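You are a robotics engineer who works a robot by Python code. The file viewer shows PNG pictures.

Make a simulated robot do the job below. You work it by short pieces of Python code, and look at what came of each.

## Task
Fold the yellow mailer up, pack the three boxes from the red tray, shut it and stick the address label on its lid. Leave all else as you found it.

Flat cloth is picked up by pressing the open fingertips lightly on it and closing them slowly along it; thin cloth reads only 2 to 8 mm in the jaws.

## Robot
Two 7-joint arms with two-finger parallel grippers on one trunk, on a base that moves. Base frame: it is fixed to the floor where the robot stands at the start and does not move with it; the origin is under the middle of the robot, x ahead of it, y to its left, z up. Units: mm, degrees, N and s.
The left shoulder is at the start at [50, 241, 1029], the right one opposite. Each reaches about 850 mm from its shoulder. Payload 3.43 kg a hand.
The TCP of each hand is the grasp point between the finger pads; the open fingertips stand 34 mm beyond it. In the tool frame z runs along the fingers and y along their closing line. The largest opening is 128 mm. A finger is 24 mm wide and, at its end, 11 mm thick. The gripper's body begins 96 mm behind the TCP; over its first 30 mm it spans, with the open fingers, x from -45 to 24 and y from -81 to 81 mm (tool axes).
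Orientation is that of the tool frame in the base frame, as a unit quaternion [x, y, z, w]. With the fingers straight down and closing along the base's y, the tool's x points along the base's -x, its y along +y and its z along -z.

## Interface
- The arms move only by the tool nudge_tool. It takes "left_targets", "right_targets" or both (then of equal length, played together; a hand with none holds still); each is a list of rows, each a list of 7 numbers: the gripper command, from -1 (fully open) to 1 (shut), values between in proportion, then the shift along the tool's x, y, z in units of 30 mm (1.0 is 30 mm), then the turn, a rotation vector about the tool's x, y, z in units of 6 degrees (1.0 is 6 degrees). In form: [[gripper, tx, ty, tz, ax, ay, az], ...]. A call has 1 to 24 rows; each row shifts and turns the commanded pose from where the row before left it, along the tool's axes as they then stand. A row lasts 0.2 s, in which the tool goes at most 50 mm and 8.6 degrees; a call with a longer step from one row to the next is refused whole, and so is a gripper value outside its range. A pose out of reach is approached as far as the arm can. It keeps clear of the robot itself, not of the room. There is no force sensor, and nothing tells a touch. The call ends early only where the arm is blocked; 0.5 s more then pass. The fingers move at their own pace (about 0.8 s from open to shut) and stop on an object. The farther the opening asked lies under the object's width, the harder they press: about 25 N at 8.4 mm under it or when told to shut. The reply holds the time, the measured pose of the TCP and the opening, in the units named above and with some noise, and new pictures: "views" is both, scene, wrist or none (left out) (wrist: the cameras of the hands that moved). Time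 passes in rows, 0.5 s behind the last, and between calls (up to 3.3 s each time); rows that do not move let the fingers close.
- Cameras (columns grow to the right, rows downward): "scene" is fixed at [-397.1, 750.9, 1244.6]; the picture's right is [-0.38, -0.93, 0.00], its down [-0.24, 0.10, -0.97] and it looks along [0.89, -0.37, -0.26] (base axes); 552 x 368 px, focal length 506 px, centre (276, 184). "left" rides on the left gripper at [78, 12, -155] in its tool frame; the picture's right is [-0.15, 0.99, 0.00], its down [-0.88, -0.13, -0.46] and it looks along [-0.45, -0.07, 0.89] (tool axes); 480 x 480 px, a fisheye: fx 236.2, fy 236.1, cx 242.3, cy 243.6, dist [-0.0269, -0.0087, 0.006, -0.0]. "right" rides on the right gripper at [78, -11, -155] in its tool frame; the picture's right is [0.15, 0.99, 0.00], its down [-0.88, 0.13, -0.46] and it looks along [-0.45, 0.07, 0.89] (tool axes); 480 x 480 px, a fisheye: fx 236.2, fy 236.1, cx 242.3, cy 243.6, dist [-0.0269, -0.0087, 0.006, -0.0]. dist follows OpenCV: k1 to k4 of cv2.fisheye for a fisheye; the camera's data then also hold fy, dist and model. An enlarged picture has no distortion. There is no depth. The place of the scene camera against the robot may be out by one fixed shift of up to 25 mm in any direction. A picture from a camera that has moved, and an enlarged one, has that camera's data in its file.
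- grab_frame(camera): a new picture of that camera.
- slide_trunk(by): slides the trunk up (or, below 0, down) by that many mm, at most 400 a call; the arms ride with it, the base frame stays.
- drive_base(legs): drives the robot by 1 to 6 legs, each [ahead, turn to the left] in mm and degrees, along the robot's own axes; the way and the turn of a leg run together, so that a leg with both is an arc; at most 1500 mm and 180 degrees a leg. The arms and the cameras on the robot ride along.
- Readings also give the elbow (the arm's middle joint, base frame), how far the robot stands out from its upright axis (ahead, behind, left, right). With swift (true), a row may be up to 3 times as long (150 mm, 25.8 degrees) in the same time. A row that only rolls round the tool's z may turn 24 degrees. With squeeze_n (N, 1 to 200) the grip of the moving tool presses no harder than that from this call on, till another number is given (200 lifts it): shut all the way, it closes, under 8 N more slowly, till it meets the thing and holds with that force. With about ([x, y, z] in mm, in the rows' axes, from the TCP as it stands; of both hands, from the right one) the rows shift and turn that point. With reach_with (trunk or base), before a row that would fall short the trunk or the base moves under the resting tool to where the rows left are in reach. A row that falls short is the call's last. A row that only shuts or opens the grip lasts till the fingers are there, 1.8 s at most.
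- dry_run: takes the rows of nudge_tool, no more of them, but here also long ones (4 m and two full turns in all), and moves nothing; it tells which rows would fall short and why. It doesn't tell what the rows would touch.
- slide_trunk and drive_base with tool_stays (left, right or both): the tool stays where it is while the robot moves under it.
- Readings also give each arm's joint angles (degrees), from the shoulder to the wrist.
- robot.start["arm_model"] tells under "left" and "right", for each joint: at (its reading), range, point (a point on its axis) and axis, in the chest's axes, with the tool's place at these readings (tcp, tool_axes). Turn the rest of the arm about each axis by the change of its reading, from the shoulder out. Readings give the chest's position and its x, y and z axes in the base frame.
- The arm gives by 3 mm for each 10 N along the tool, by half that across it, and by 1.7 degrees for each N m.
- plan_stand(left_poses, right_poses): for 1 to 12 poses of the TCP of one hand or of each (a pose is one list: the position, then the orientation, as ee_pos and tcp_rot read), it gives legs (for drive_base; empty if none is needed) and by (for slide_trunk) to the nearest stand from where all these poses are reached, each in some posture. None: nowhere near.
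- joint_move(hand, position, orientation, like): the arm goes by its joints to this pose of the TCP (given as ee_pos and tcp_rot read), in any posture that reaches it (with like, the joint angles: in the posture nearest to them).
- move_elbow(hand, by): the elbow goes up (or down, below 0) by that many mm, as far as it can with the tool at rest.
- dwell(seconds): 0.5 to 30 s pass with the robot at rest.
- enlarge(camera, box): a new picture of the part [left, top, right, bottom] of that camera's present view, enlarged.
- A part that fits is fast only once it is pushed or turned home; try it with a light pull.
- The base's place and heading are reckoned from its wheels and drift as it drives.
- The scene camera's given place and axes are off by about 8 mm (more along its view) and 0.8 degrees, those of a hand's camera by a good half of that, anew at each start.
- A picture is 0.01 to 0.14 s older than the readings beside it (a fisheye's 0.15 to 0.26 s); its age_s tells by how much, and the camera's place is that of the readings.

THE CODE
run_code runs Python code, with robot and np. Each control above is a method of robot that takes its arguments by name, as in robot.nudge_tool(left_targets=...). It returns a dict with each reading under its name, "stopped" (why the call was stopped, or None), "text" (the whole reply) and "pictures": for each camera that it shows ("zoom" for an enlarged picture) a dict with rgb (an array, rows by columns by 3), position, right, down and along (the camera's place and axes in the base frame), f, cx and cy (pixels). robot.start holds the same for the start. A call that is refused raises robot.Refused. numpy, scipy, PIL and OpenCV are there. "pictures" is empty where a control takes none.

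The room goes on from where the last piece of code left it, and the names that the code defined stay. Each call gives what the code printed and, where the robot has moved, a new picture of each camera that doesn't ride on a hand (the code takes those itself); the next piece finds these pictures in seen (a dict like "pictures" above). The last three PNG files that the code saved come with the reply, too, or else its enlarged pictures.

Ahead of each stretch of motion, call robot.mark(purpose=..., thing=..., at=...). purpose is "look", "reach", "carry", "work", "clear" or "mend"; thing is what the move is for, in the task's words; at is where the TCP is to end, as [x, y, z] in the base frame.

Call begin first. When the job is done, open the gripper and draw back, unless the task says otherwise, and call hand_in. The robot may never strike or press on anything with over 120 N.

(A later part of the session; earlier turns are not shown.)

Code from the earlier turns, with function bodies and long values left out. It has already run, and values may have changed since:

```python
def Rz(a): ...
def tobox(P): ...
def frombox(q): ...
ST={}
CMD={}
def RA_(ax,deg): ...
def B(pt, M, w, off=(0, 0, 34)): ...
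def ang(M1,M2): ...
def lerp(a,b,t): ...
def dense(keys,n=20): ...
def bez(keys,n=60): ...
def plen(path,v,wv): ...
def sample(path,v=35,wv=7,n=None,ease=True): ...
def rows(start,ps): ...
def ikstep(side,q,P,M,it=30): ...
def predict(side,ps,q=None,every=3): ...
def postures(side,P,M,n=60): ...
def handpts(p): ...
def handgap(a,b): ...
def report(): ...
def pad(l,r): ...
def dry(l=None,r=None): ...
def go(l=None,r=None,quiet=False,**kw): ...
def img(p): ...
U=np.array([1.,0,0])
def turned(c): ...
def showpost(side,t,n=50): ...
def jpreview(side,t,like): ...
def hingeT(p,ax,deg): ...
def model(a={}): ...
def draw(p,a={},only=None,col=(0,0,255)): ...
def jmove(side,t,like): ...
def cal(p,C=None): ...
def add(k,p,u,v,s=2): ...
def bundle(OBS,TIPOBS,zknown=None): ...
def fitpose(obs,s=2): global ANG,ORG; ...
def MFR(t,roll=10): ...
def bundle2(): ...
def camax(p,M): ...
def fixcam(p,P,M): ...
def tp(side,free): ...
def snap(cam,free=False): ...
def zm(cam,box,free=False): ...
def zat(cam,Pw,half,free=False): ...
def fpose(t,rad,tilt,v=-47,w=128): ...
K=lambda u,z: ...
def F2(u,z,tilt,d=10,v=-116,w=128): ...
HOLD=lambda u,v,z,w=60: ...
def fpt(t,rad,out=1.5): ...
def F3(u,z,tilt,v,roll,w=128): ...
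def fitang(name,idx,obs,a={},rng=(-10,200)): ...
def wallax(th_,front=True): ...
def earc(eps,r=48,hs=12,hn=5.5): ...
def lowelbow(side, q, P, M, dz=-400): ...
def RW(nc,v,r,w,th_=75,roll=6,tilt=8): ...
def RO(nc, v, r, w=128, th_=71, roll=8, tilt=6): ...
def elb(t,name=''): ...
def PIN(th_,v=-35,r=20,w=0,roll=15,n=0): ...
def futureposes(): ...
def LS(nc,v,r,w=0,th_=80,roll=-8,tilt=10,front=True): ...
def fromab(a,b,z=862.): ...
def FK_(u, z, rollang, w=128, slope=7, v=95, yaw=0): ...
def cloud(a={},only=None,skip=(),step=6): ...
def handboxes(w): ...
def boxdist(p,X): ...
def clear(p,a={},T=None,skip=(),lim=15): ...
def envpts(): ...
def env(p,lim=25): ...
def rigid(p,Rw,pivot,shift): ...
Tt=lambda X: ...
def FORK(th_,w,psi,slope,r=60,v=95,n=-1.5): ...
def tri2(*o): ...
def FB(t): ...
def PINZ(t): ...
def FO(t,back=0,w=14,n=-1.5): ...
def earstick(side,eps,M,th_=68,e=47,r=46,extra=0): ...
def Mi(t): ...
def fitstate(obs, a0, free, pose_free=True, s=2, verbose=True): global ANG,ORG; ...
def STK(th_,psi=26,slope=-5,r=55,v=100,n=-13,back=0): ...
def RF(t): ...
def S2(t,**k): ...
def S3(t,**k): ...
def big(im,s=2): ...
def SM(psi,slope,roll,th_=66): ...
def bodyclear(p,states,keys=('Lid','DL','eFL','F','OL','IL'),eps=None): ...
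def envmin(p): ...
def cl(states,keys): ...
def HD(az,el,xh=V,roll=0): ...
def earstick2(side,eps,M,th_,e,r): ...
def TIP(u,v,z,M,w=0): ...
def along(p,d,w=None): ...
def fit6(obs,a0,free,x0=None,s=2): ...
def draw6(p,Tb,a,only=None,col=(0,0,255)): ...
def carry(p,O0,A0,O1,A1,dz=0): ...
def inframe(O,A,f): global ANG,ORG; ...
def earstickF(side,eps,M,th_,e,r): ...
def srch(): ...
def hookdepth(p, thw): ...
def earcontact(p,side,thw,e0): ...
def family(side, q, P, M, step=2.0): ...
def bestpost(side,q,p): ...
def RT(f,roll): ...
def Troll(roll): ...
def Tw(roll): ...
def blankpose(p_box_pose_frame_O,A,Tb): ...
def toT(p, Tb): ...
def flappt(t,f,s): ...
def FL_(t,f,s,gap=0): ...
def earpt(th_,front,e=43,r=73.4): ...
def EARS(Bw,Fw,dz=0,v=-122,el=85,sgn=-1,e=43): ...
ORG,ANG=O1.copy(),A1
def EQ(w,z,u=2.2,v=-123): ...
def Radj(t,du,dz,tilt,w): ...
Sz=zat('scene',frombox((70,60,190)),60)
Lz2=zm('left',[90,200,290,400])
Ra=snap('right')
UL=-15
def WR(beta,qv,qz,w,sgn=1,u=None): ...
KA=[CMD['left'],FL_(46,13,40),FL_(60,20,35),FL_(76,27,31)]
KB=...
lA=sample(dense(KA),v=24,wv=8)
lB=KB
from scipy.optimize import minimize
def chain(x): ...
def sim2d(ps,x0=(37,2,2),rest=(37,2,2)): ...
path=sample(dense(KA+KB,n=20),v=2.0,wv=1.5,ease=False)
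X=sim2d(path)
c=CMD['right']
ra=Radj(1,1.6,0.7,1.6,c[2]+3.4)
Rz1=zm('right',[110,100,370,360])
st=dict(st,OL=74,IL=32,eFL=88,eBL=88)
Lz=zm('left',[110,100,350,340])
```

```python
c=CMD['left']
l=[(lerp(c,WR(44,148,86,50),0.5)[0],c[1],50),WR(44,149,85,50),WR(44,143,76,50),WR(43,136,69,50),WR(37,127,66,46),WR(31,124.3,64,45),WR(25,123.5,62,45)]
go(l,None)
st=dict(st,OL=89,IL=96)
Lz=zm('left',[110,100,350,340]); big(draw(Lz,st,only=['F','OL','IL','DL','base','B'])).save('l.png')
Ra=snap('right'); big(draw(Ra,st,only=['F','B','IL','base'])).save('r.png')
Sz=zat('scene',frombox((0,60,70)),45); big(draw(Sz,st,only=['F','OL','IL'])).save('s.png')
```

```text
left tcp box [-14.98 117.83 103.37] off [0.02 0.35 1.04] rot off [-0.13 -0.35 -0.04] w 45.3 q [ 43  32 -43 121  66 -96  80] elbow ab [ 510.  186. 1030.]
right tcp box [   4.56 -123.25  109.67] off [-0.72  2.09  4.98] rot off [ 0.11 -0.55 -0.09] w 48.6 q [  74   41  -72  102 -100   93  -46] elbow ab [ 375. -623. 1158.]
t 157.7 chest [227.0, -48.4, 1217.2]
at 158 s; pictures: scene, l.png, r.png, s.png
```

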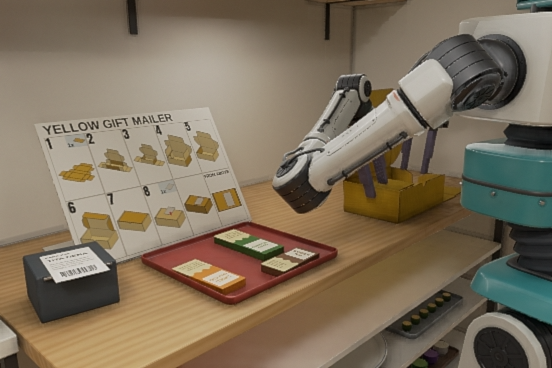

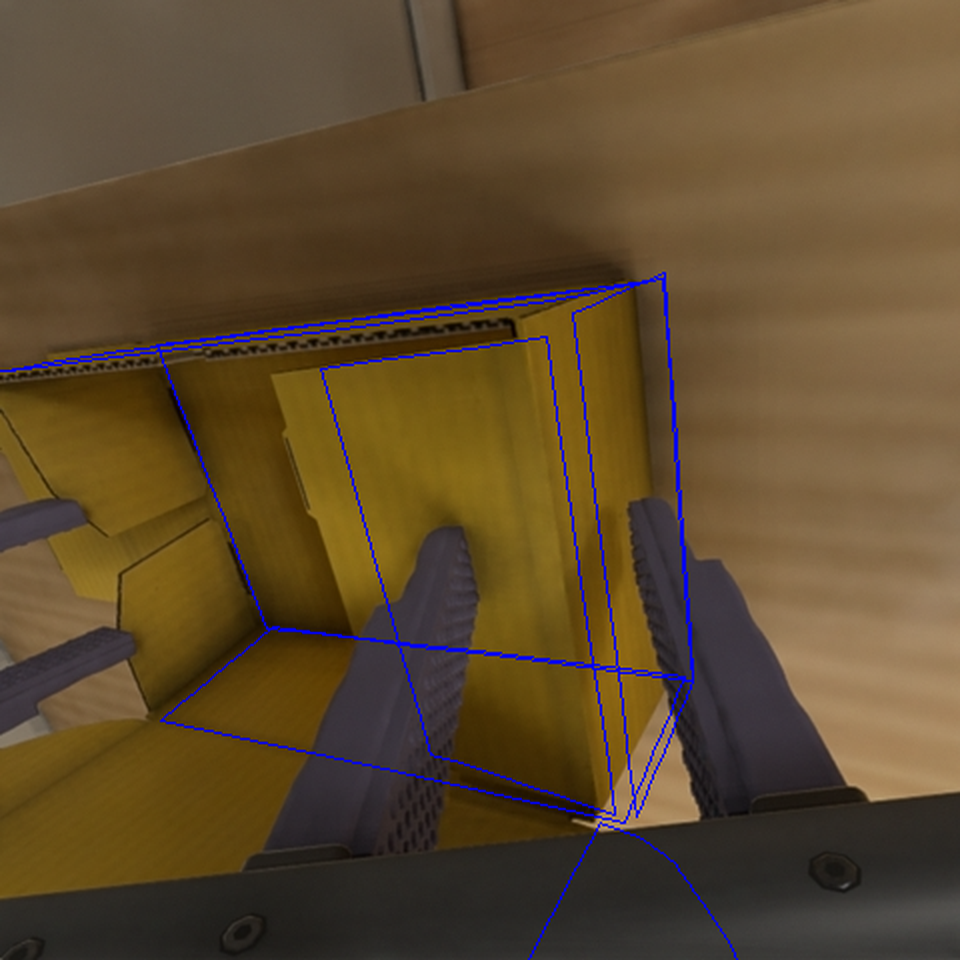

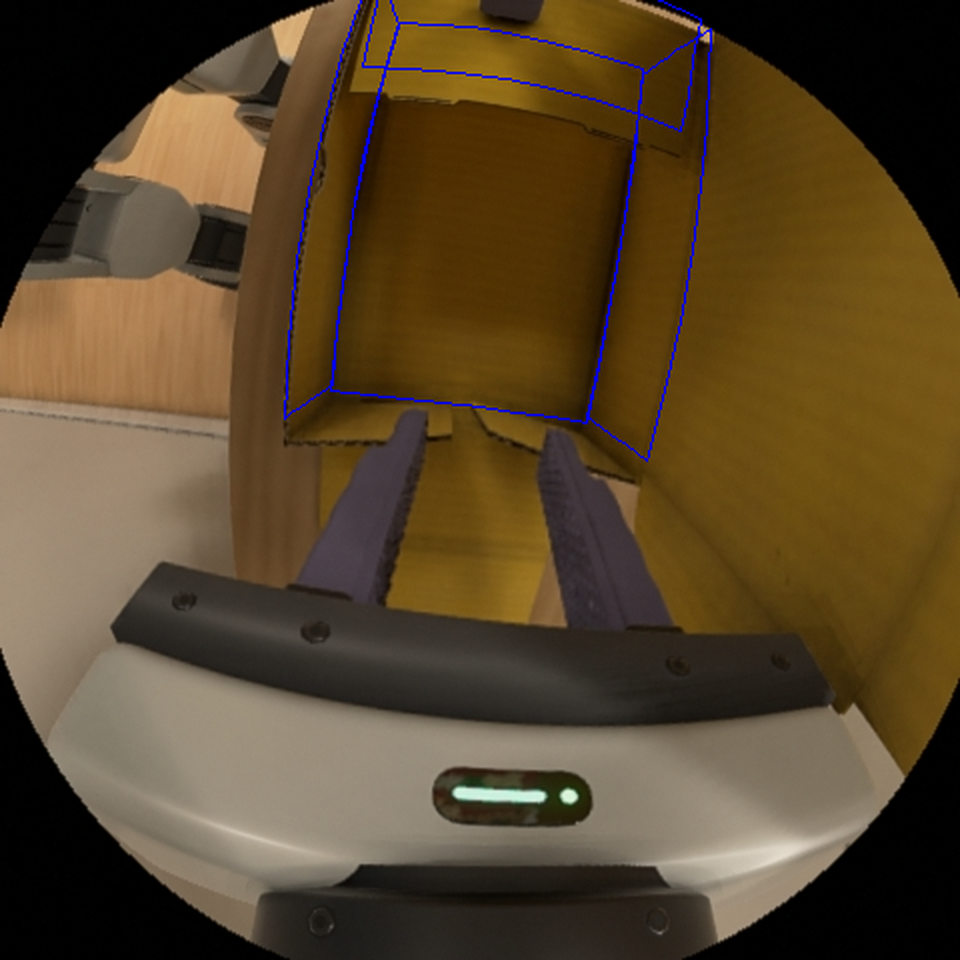

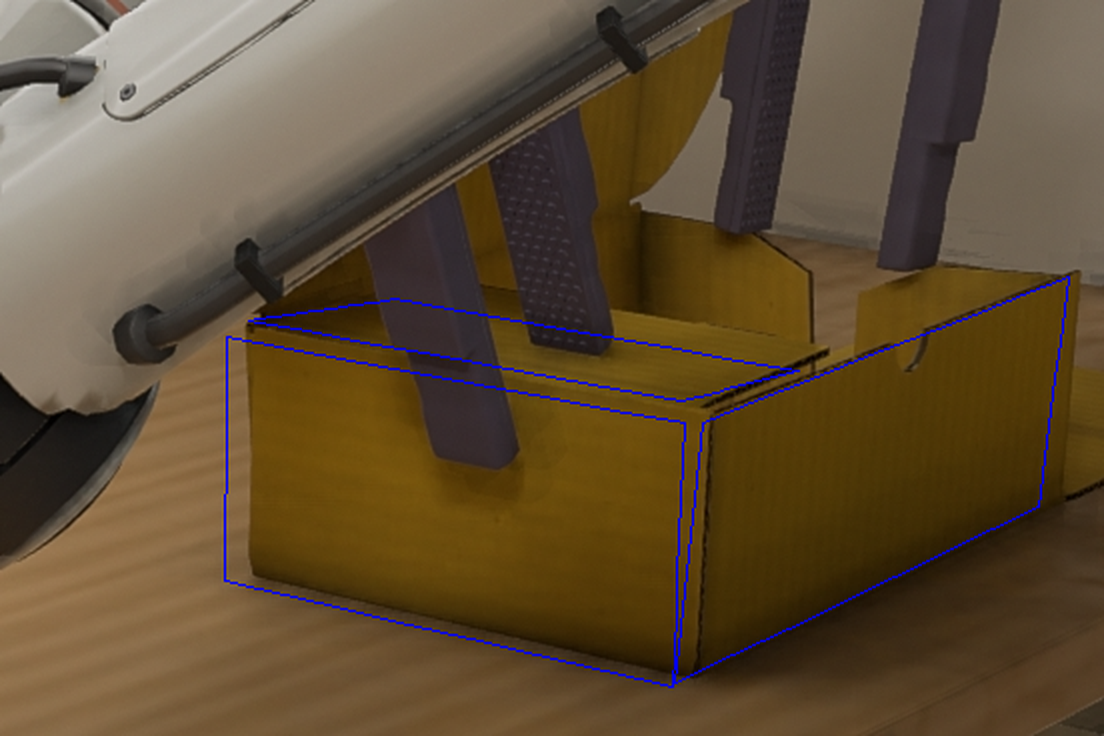

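```python
obs=[('IL',1,Lz,271,374),('OL',0,Lz,634,284),('F',2,Lz,515,321),('F',1,Ra,286,443),('eBR',4,Ra,640,483),('IL',1,Ra,351,91),('eFR',2,Ra,452,438),('OL',3,Sz,252,574),('OL',0,Sz,697,676),('OL',2,Sz,247,325),('IL',1,Sz,829,352),('F',1,Sz,1078,272),('eBR',2,Sz,811,273),('eFR',2,Sz,858,292)]
sv=(ORG.copy(),ANG); st=fitstate(obs,dict(st,eFR=100,eBR=100),['B','F','eFR','eBR','IL','OL'])
print('left tip now',np.round(tobox(CMD['left'][0]+CMD['left'][1][:,2]*34),1))
big(draw(Lz,st,only=['F','OL','IL','base','B'])).save('l.png'); big(draw(Sz,st,only=['F','OL','IL','eFR','eBR'])).save('s.png')
```

```text
pose [671.11  -5.65 862.  ] 26.31 ab [ 604.32 -291.91  862.  ] {'F': 89.2, 'B': 84.8, 'Lid': 7, 'eFL': 88, 'eFR': 94.5, 'eBL': 88, 'eBR': 99.2, 'OL': 92.0, 'IL': 90.3, 'DL': 3} 
 res [ 0.4 -0.1 -0.8 -2.3 -0.6  0.2  0.7 -0.2 -1.1 -0.   0.8 -0.1  0.4 -0.5 -1.5 -0.4 -1.3  0.7  3.5  0.8 -0.8 -0.5 -0.  -0.9 -0.2 -0.7  0.9 -0.7]
left tip now [-14.8 114.3  71.5]
at 158 s; pictures: l.png, s.png
```

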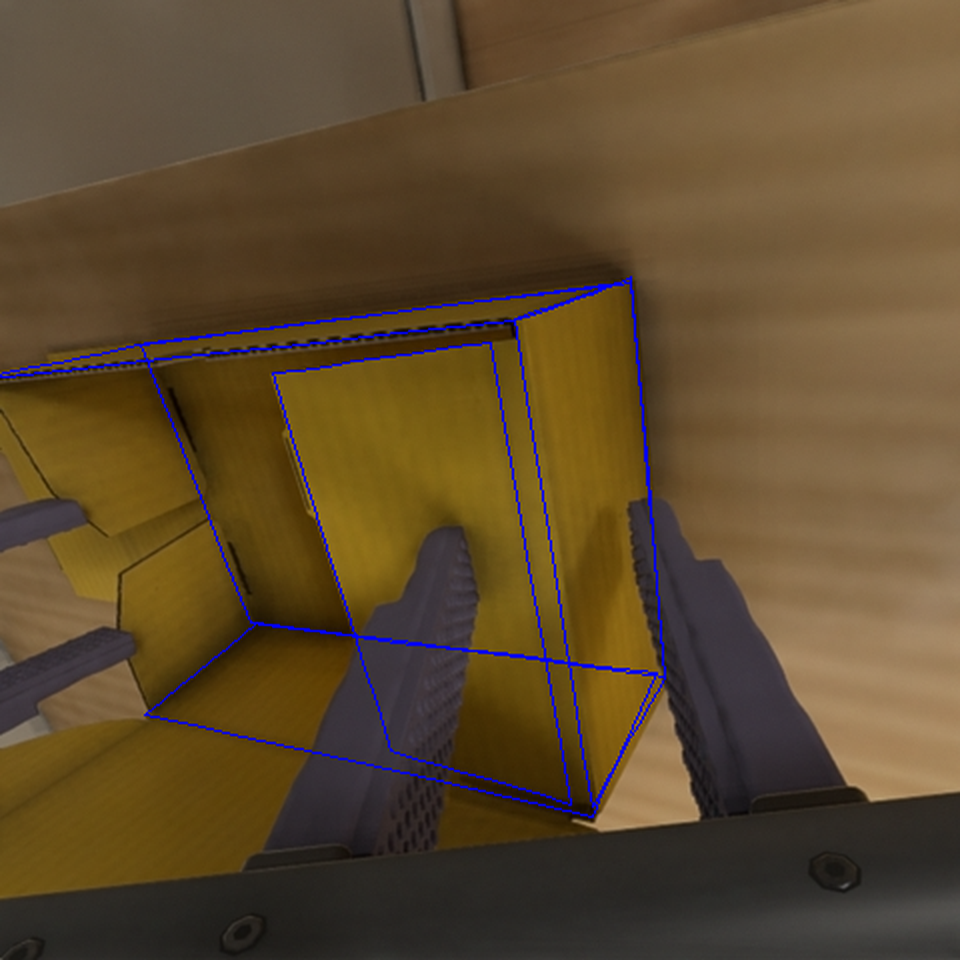

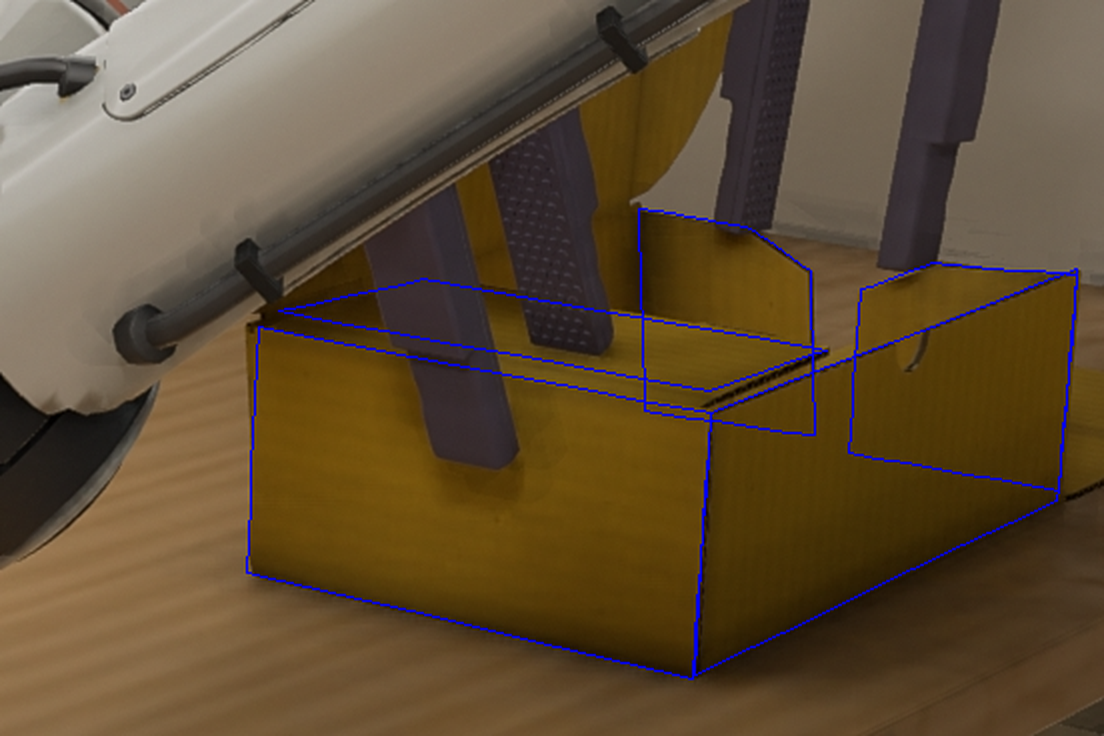

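```python
def WI(beta,iv,iz,w,sgn=1,u=None):
    b=np.radians(beta); q=np.array([iv,iz])+w*np.array([np.cos(b),-np.sin(b)]); return WR(beta,q[0],q[1],w,sgn,u)
l=[WI(19,93.2,77,39),WI(13,93,72,33),WI(7,94.5,64,30),WI(2,95,54,30),WI(0,95,42,30),WI(0,95,32,30)]
for p in l: print(np.round(tobox(p[0]+p[1][:,2]*34)),round(p[2]),clear(p,st,skip=('OL','IL','slotL-40','slotL40'),lim=22),round(handgap(p,CMD['right'])))
predict('left',l,every=1)
go(l,None)
st=dict(st,OL=90,IL=160,eFL=90,eBL=90)
Lz=zm('left',[130,110,350,330]); big(draw(Lz,st,only=['F','OL','IL','base','B'])).save('l.png')
Rz1=zm('right',[150,0,370,220]); big(draw(Rz1,st,only=['F','B','IL','base','slotL-40','slotL40'])).save('r.png')
Sz=zat('scene',frombox((0,60,70)),45); big(img(Sz)).save('s.png')
```

```text
[-15. 112.  71.] 39 ['eFL/f+ 10', 'eBL/f+ 16'] 113
[-15. 109.  68.] 33 ['eFL/f+ 5', 'eBL/f+ 13'] 97
[-15. 109.  62.] 30 ['eFL/f+ 4', 'eBL/f+ 13'] 81
[-15. 110.  53.] 30 ['eFL/f+ 4', 'eBL/f+ 12'] 66
[-15. 110.  42.] 30 ['eFL/f+ 4', 'eBL/f+ 11'] 62
[-15. 110.  32.] 30 ['eFL/f+ 4', 'eBL/f+ 10'] 66
left 0 [  50   29  -50  118   66 -100   84] err 0 elbow ab [ 532.  169. 1048.] wrist [ 586.  -93. 1185.]
left 1 [  59   28  -60  114   70 -100   89] err 0 elbow ab [ 555.  156. 1080.] wrist [ 586. -122. 1190.]
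left 2 [  66   25  -68  110   73 -100   92] err 0 elbow ab [ 571.  139. 1107.] wrist [ 587. -150. 1189.]
left 3 [  71   23  -75  106   75 -100   93] err 0 elbow ab [ 580.  122. 1125.] wrist [ 587. -173. 1182.]
left 4 [  71   21  -77  105   74 -100   93] err 0 elbow ab [ 581.  115. 1124.] wrist [ 587. -182. 1171.]
left 5 [ 70  21 -78 104  73 -99  93] err 0 elbow ab [ 579.  115. 1120.] wrist [ 587. -182. 1161.]
left tcp box [-14.12 110.45  65.37] off [ 0.88  0.45 -0.63] rot off [-0.22  0.05 -0.29] w 29.8 q [  66   21  -73  104   70 -102   92] elbow ab [ 573.  112. 1103.]
right tcp box [   6.12 -112.62  111.47] off [-0.73  1.42  6.78] rot off [ 0.18 -0.23 -0.07] w 48.7 q [  74   41  -72  101 -100   93  -46] elbow ab [ 377. -624. 1158.]
t 159.2 chest [227.1, -49.1, 1218.6]
at 159 s; pictures: scene, l.png, r.png, s.png
```

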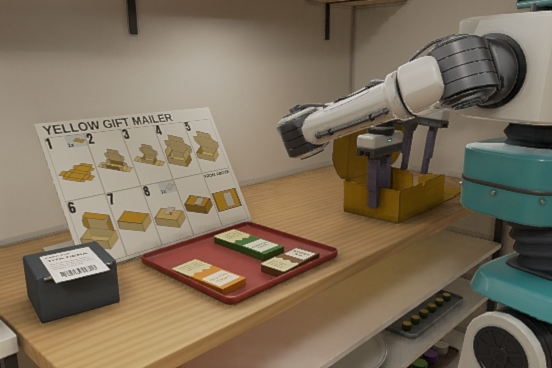

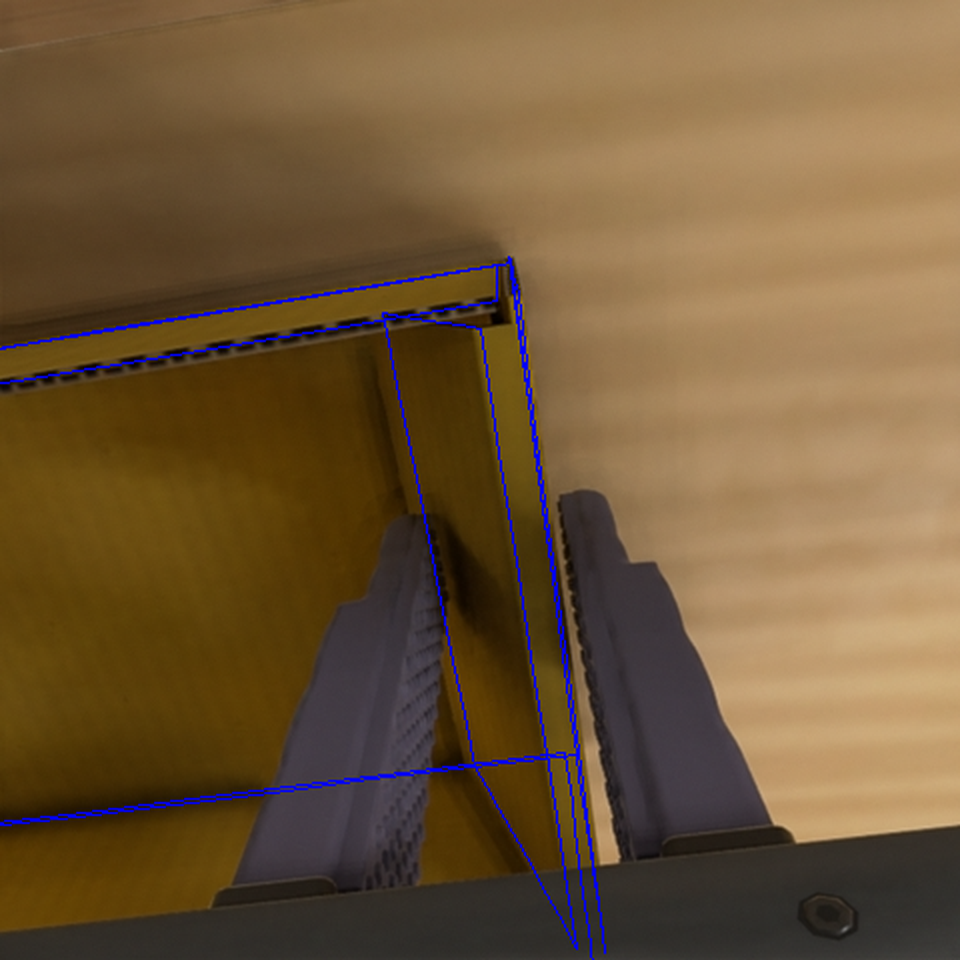

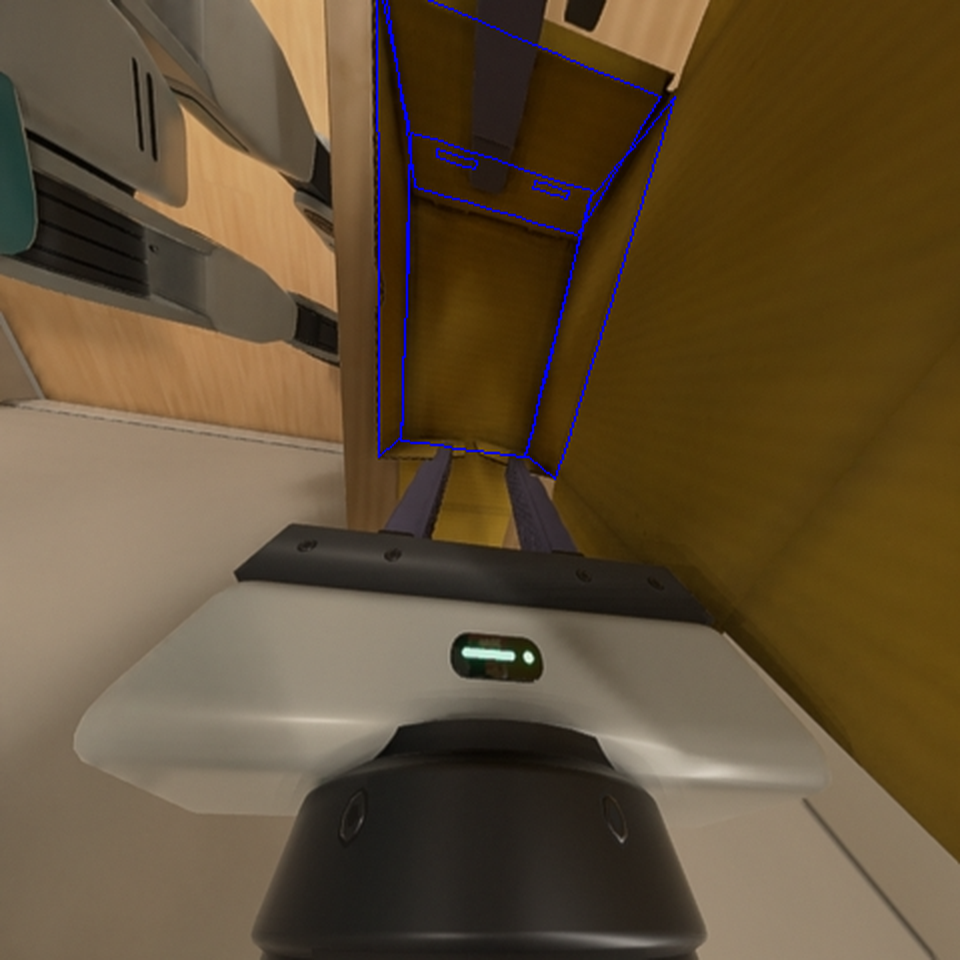

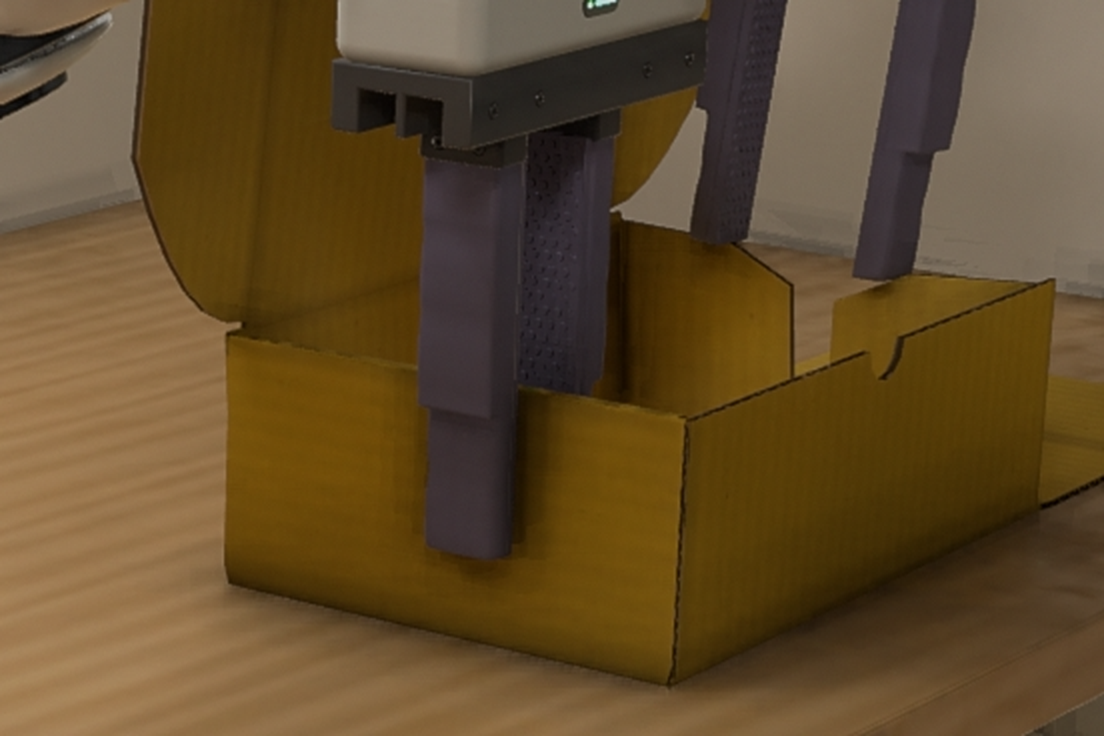

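```python
MV=HD(90,90,-U)
l=[TIP(UL,112,33.5,MV,22),TIP(UL,114.5,34.8,MV,15),TIP(UL,116,35.3,MV,0),TIP(UL,116,35.3,MV,0)]
go(l,None)
print(ST['text'] if 'text' in ST else '')
st=dict(st,OL=90,IL=180)
Lz=zm('left',[180,140,320,280]); big(draw(Lz,st,only=['F','OL','IL','base','slotL-40'])).save('l.png')
Rz1=zm('right',[200,10,320,90]); big(img(Rz1)).save('r.png')
Sz=zat('scene',frombox((0,90,50)),35); big(img(Sz)).save('s.png')
```

```text
left tcp box [-14.14 113.58  68.87] off [ 0.86 -2.42 -0.43] rot off [-1.   -0.24 -0.07] w 19.0 q [  67   22  -74  106   71 -101   92] elbow ab [ 576.  122. 1108.]
right tcp box [   6.12 -112.4   111.57] off [-0.74  1.64  6.88] rot off [ 0.21 -0.5   0.02] w 48.8 q [ 74  41 -72 102 -99  93 -46] elbow ab [ 378. -626. 1157.]
t 160.1 chest [227.6, -49.4, 1217.8]
at 160 s; pictures: scene, l.png, r.png, s.png
```

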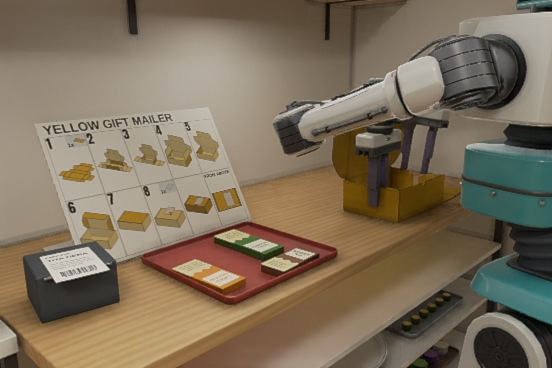

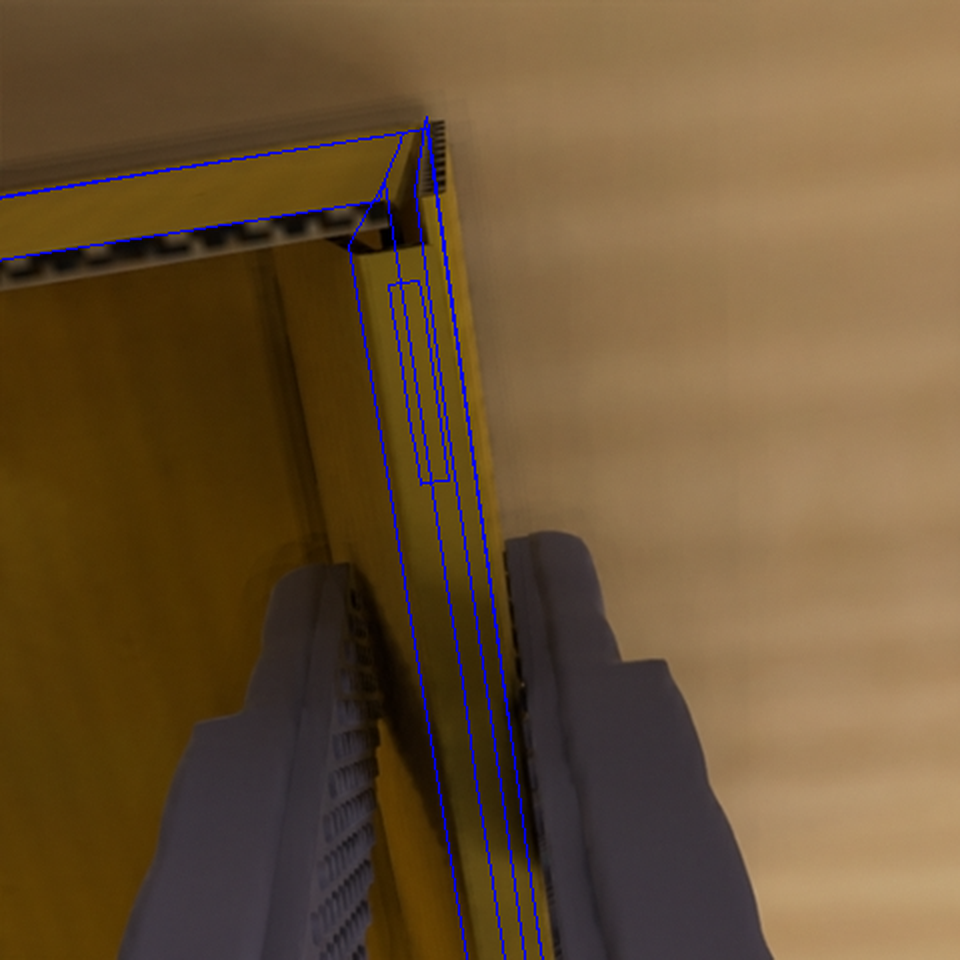

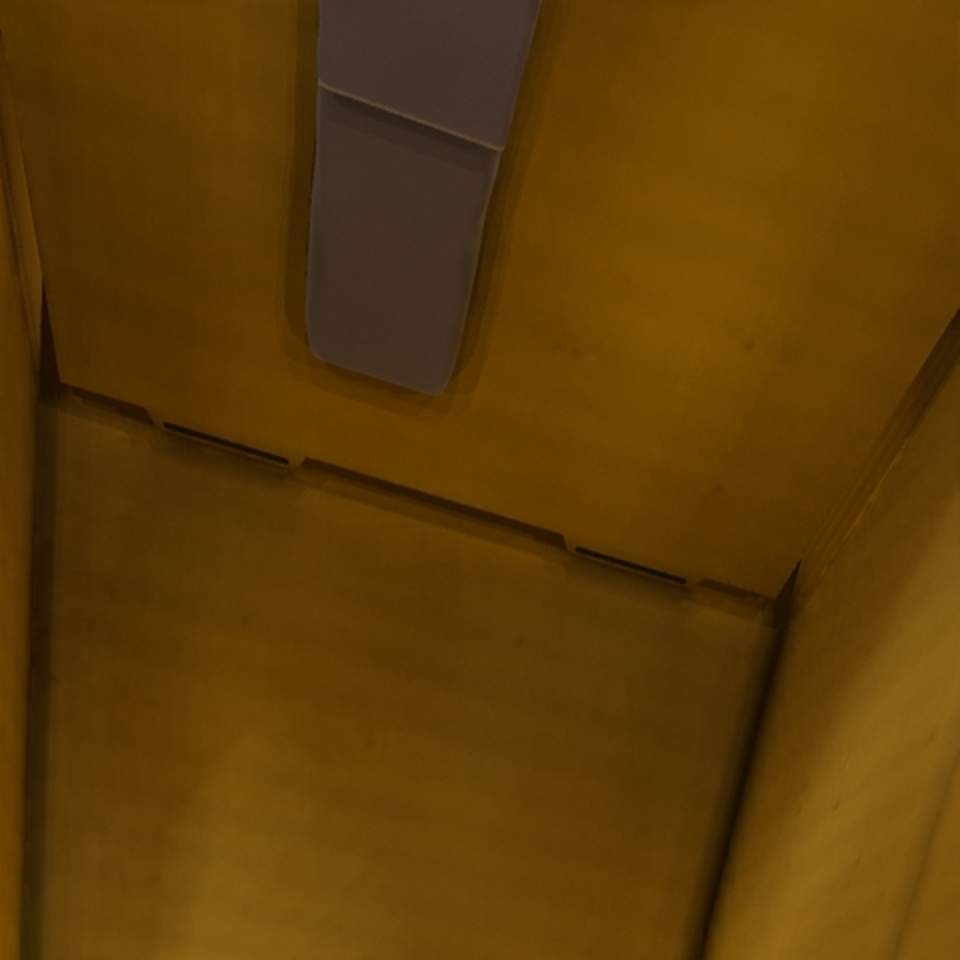

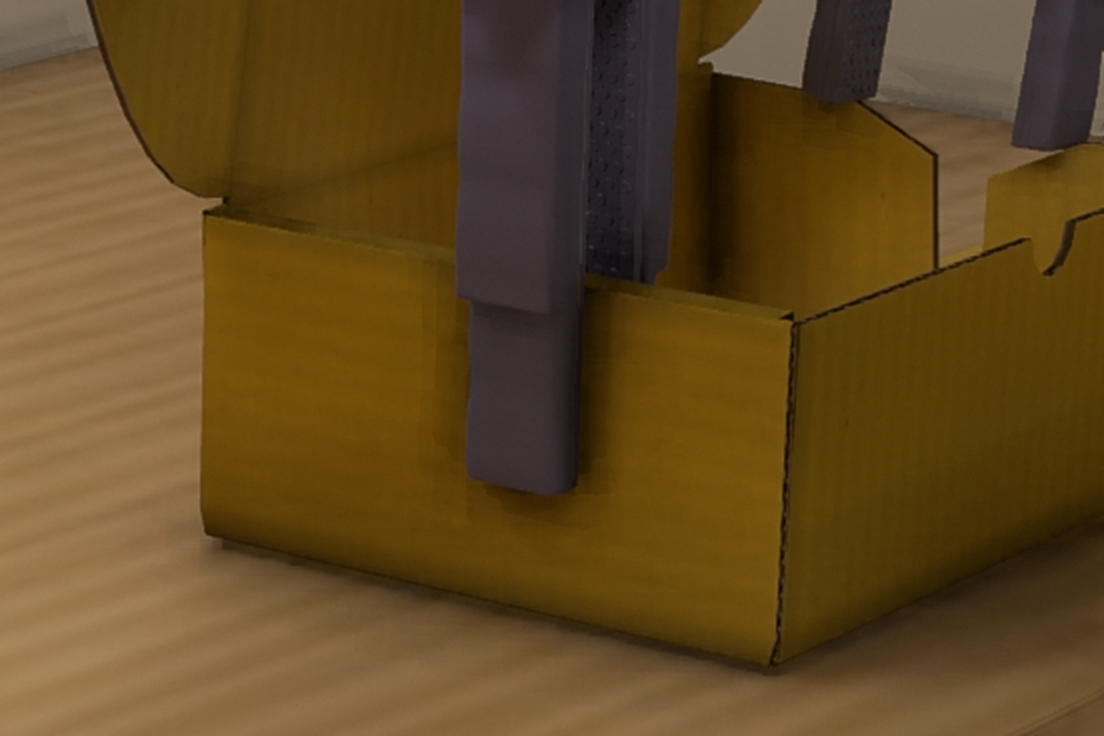

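```python
l=[WI(0,97.5,32,28),WI(-1,97,30,29),WI(-3,95.5,21,33),WI(-5,94.5,12,37)]
l2=[TIP(UL,117,12.5,HD(90,95,-U),22),TIP(UL,119,12.5,HD(90,95,-U),0),TIP(UL,118,12.5,HD(90,92.5,-U),0),TIP(UL,117,12.5,MV,0),TIP(UL,117,12.5,MV,0)]
for p in l+l2: print(np.round(tobox(p[0]+p[1][:,2]*34)),round(p[2]),clear(p,st,skip=('OL','IL','slotL-40','slotL40','eFL','eBL'),lim=22),round(handgap(p,CMD['right'])))
predict('left',l+l2,every=2)
go(l+l2,None)
Lz=zm('left',[180,140,320,280]); big(draw(Lz,st,only=['F','OL','IL','base','slotL-40'])).save('l.png')
Rz1=zm('right',[200,10,320,90]); big(img(Rz1)).save('r.png')
Sz=zat('scene',frombox((0,90,50)),35); big(img(Sz)).save('s.png')
```

```text
[-15. 111.  32.] 28 [] 67
[-15. 111.  30.] 29 [] 65
[-15. 112.  22.] 33 ['base/f- 18'] 66
[-15. 113.  14.] 37 ['base/f- 8'] 71
[-15. 117.  12.] 22 ['base/f- 8'] 74
[-15. 119.  12.] 0 ['base/f- 9'] 75
[-15. 118.  12.] 0 ['base/f- 9'] 78
[-15. 117.  12.] 0 ['base/f- 10'] 81
[-15. 117.  12.] 0 ['base/f- 10'] 81
left 0 [  69   22  -76  105   72 -100   93] err 0 elbow ab [ 577.  116. 1115.] wrist [ 587. -181. 1161.]
left 2 [  70   20  -80  102   73 -100   93] err 0 elbow ab [ 580.  105. 1120.] wrist [ 588. -194. 1151.]
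left 4 [  71   19  -82  101   73 -100   93] err 0 elbow ab [ 581.  101. 1121.] wrist [ 588. -199. 1140.]
left 6 [ 70  21 -81 103  72 -98  93] err 0 elbow ab [ 579.  114. 1119.] wrist [ 587. -186. 1141.]
left 8 [ 69  23 -80 105  72 -96  93] err 0 elbow ab [ 577.  124. 1117.] wrist [ 587. -175. 1142.]
left tcp box [-12.89 116.09  46.87] off [ 2.11 -0.91  0.37] rot off [-0.05 -0.22 -0.07] w 8.3 q [ 67  22 -78 104  70 -98  92] elbow ab [ 571.  121. 1106.]
right tcp box [   5.94 -112.53  111.67] off [-0.91  1.51  6.98] rot off [ 0.21 -0.5   0.02] w 48.9 q [  74   41  -72  102 -100   93  -46] elbow ab [ 374. -622. 1158.]
t 162.1 chest [226.4, -48.5, 1219.7]
at 162 s; pictures: scene, l.png, r.png, s.png
```

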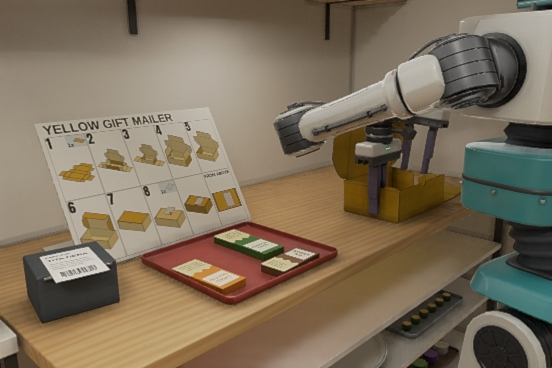

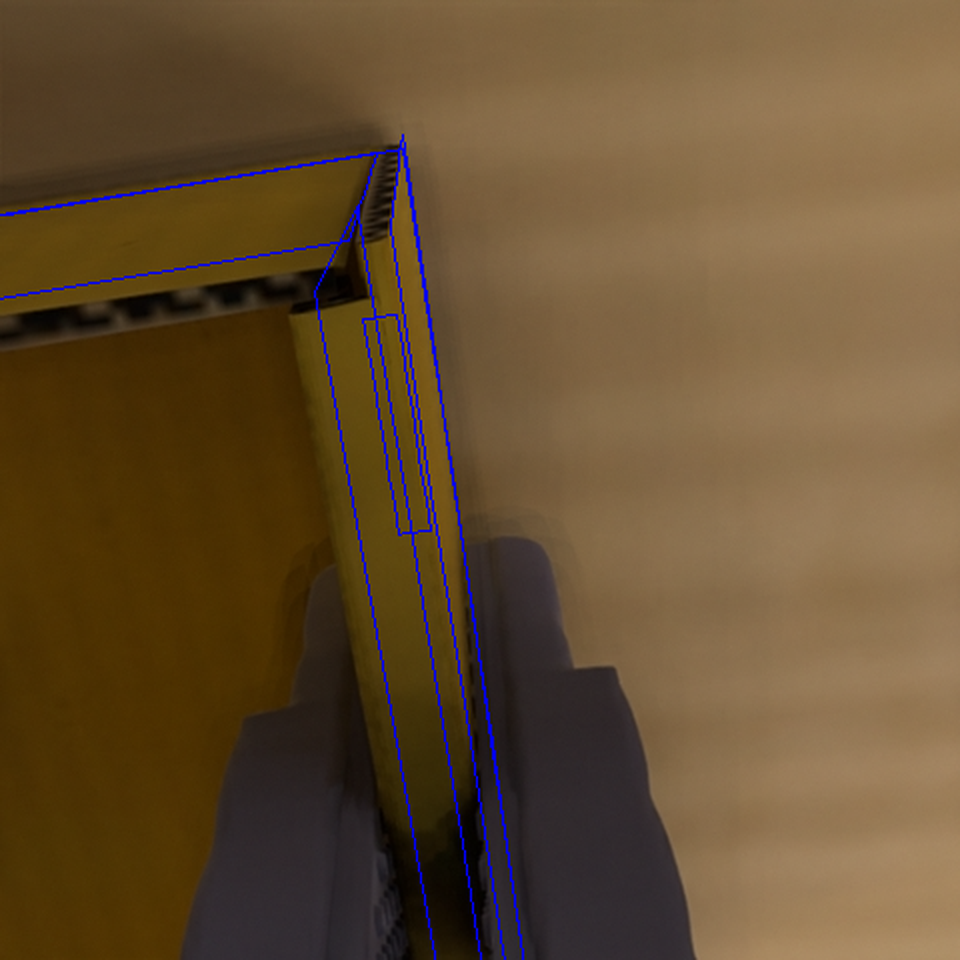

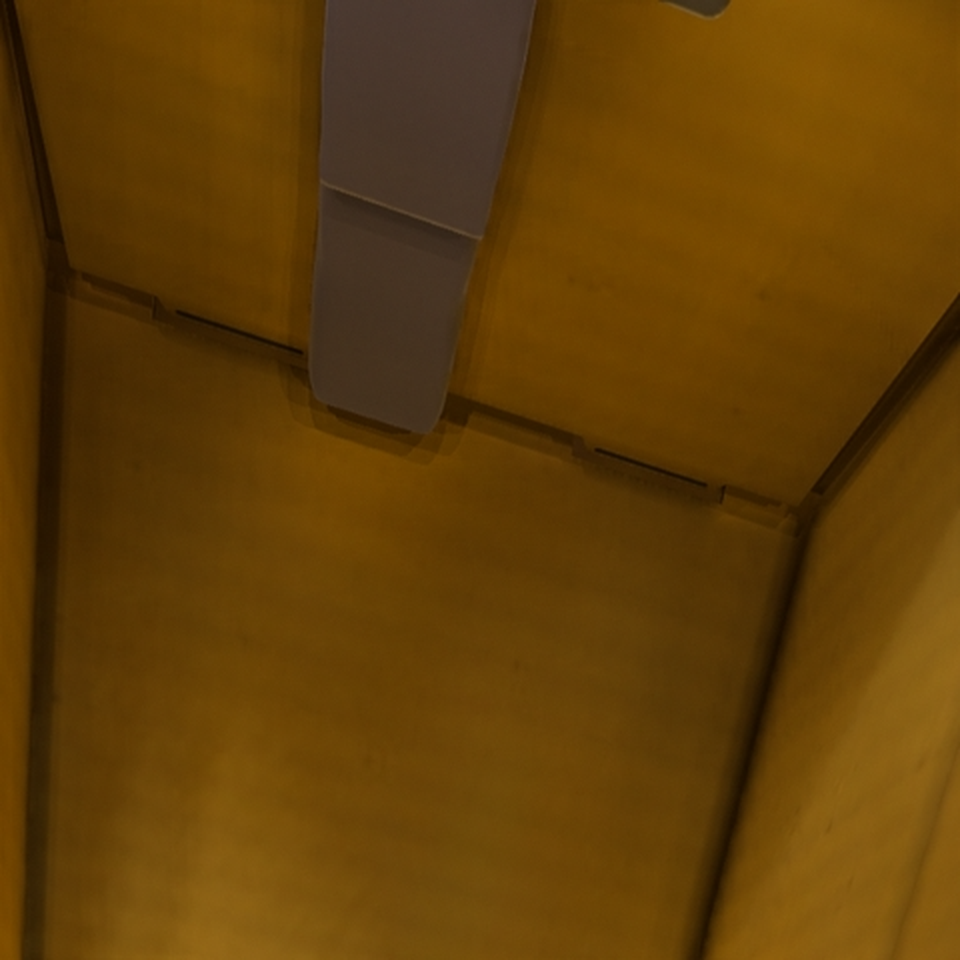

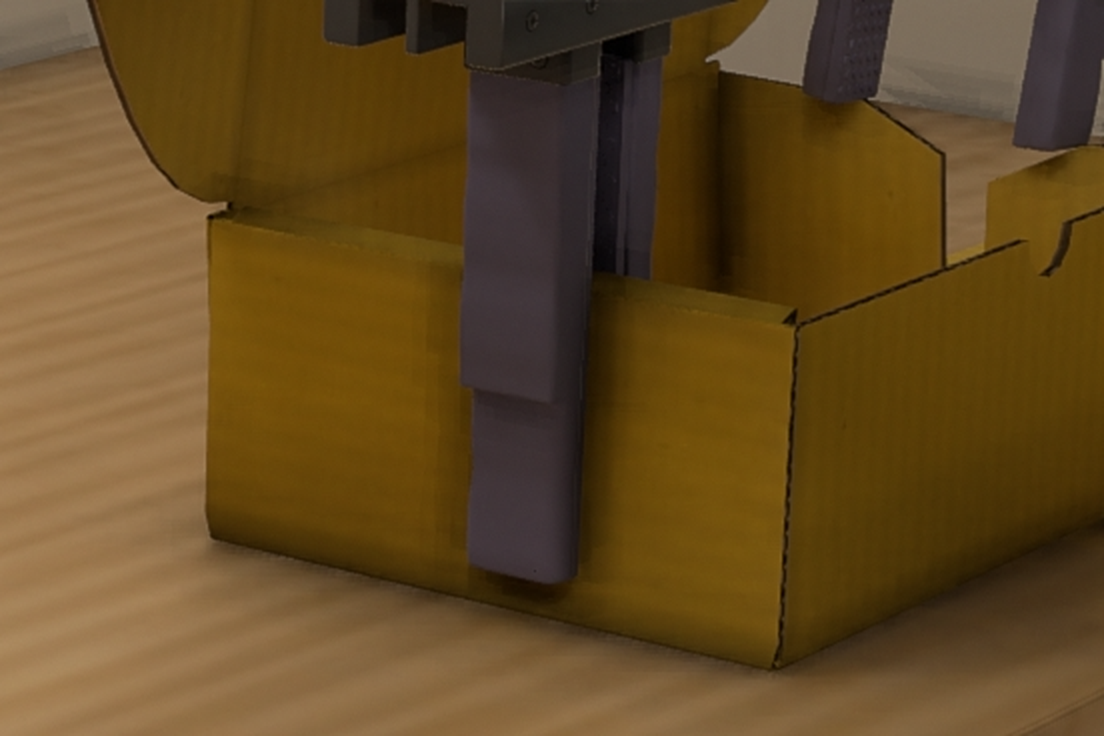

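```python
l=[TIP(UL+1,116.5,z,MV,0) for z in (8.5,4.5,1.5,0.5)]
robot.mark(purpose='work',thing='tabs of the left side wall',at=list(l[-1][0]))
go(l,None)
Lz=zm('left',[180,140,320,280]); big(img(Lz)).save('l.png')
Rz1=zm('right',[200,10,320,90]); big(img(Rz1)).save('r.png')
Sz=zat('scene',frombox((0,90,50)),35); big(img(Sz)).save('s.png')
print({k:v for k,v in ST.items() if 'click' in str(k) or 'sound' in str(k) or 'heard' in str(k)}, ST.keys())
```

```text
left tcp box [-15.09 116.39  45.57] off [-1.09 -0.11 11.07] rot off [-0.19 -0.31 -0.07] w 9.2 q [ 66  22 -78 104  69 -98  91] elbow ab [ 575.  122. 1107.]
right tcp box [   5.31 -112.    111.07] off [-1.54  2.04  6.38] rot off [ 0.11 -0.55 -0.09] w 48.8 q [  74   41  -72  102 -100   92  -46] elbow ab [ 374. -622. 1158.]
t 163.1 chest [225.0, -49.3, 1220.9]
{} dict_keys(['stopped', 'clock', 'left_ee_pos', 'left_tcp_rot', 'left_gripper_width', 'left_joint angles', 'left_elbow', 'right_ee_pos', 'right_tcp_rot', 'right_gripper_width', 'right_joint angles', 'right_elbow', 'trunk travel left (down, up)', 'robot x, y, heading', 'stands out', 'chest position', 'chest axes', 'stopped in leg 2', "left joints allow a turn about the tool's z of", "right joints allow a turn about the tool's z of"])
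at 163 s; pictures: scene, l.png, r.png, s.png
```

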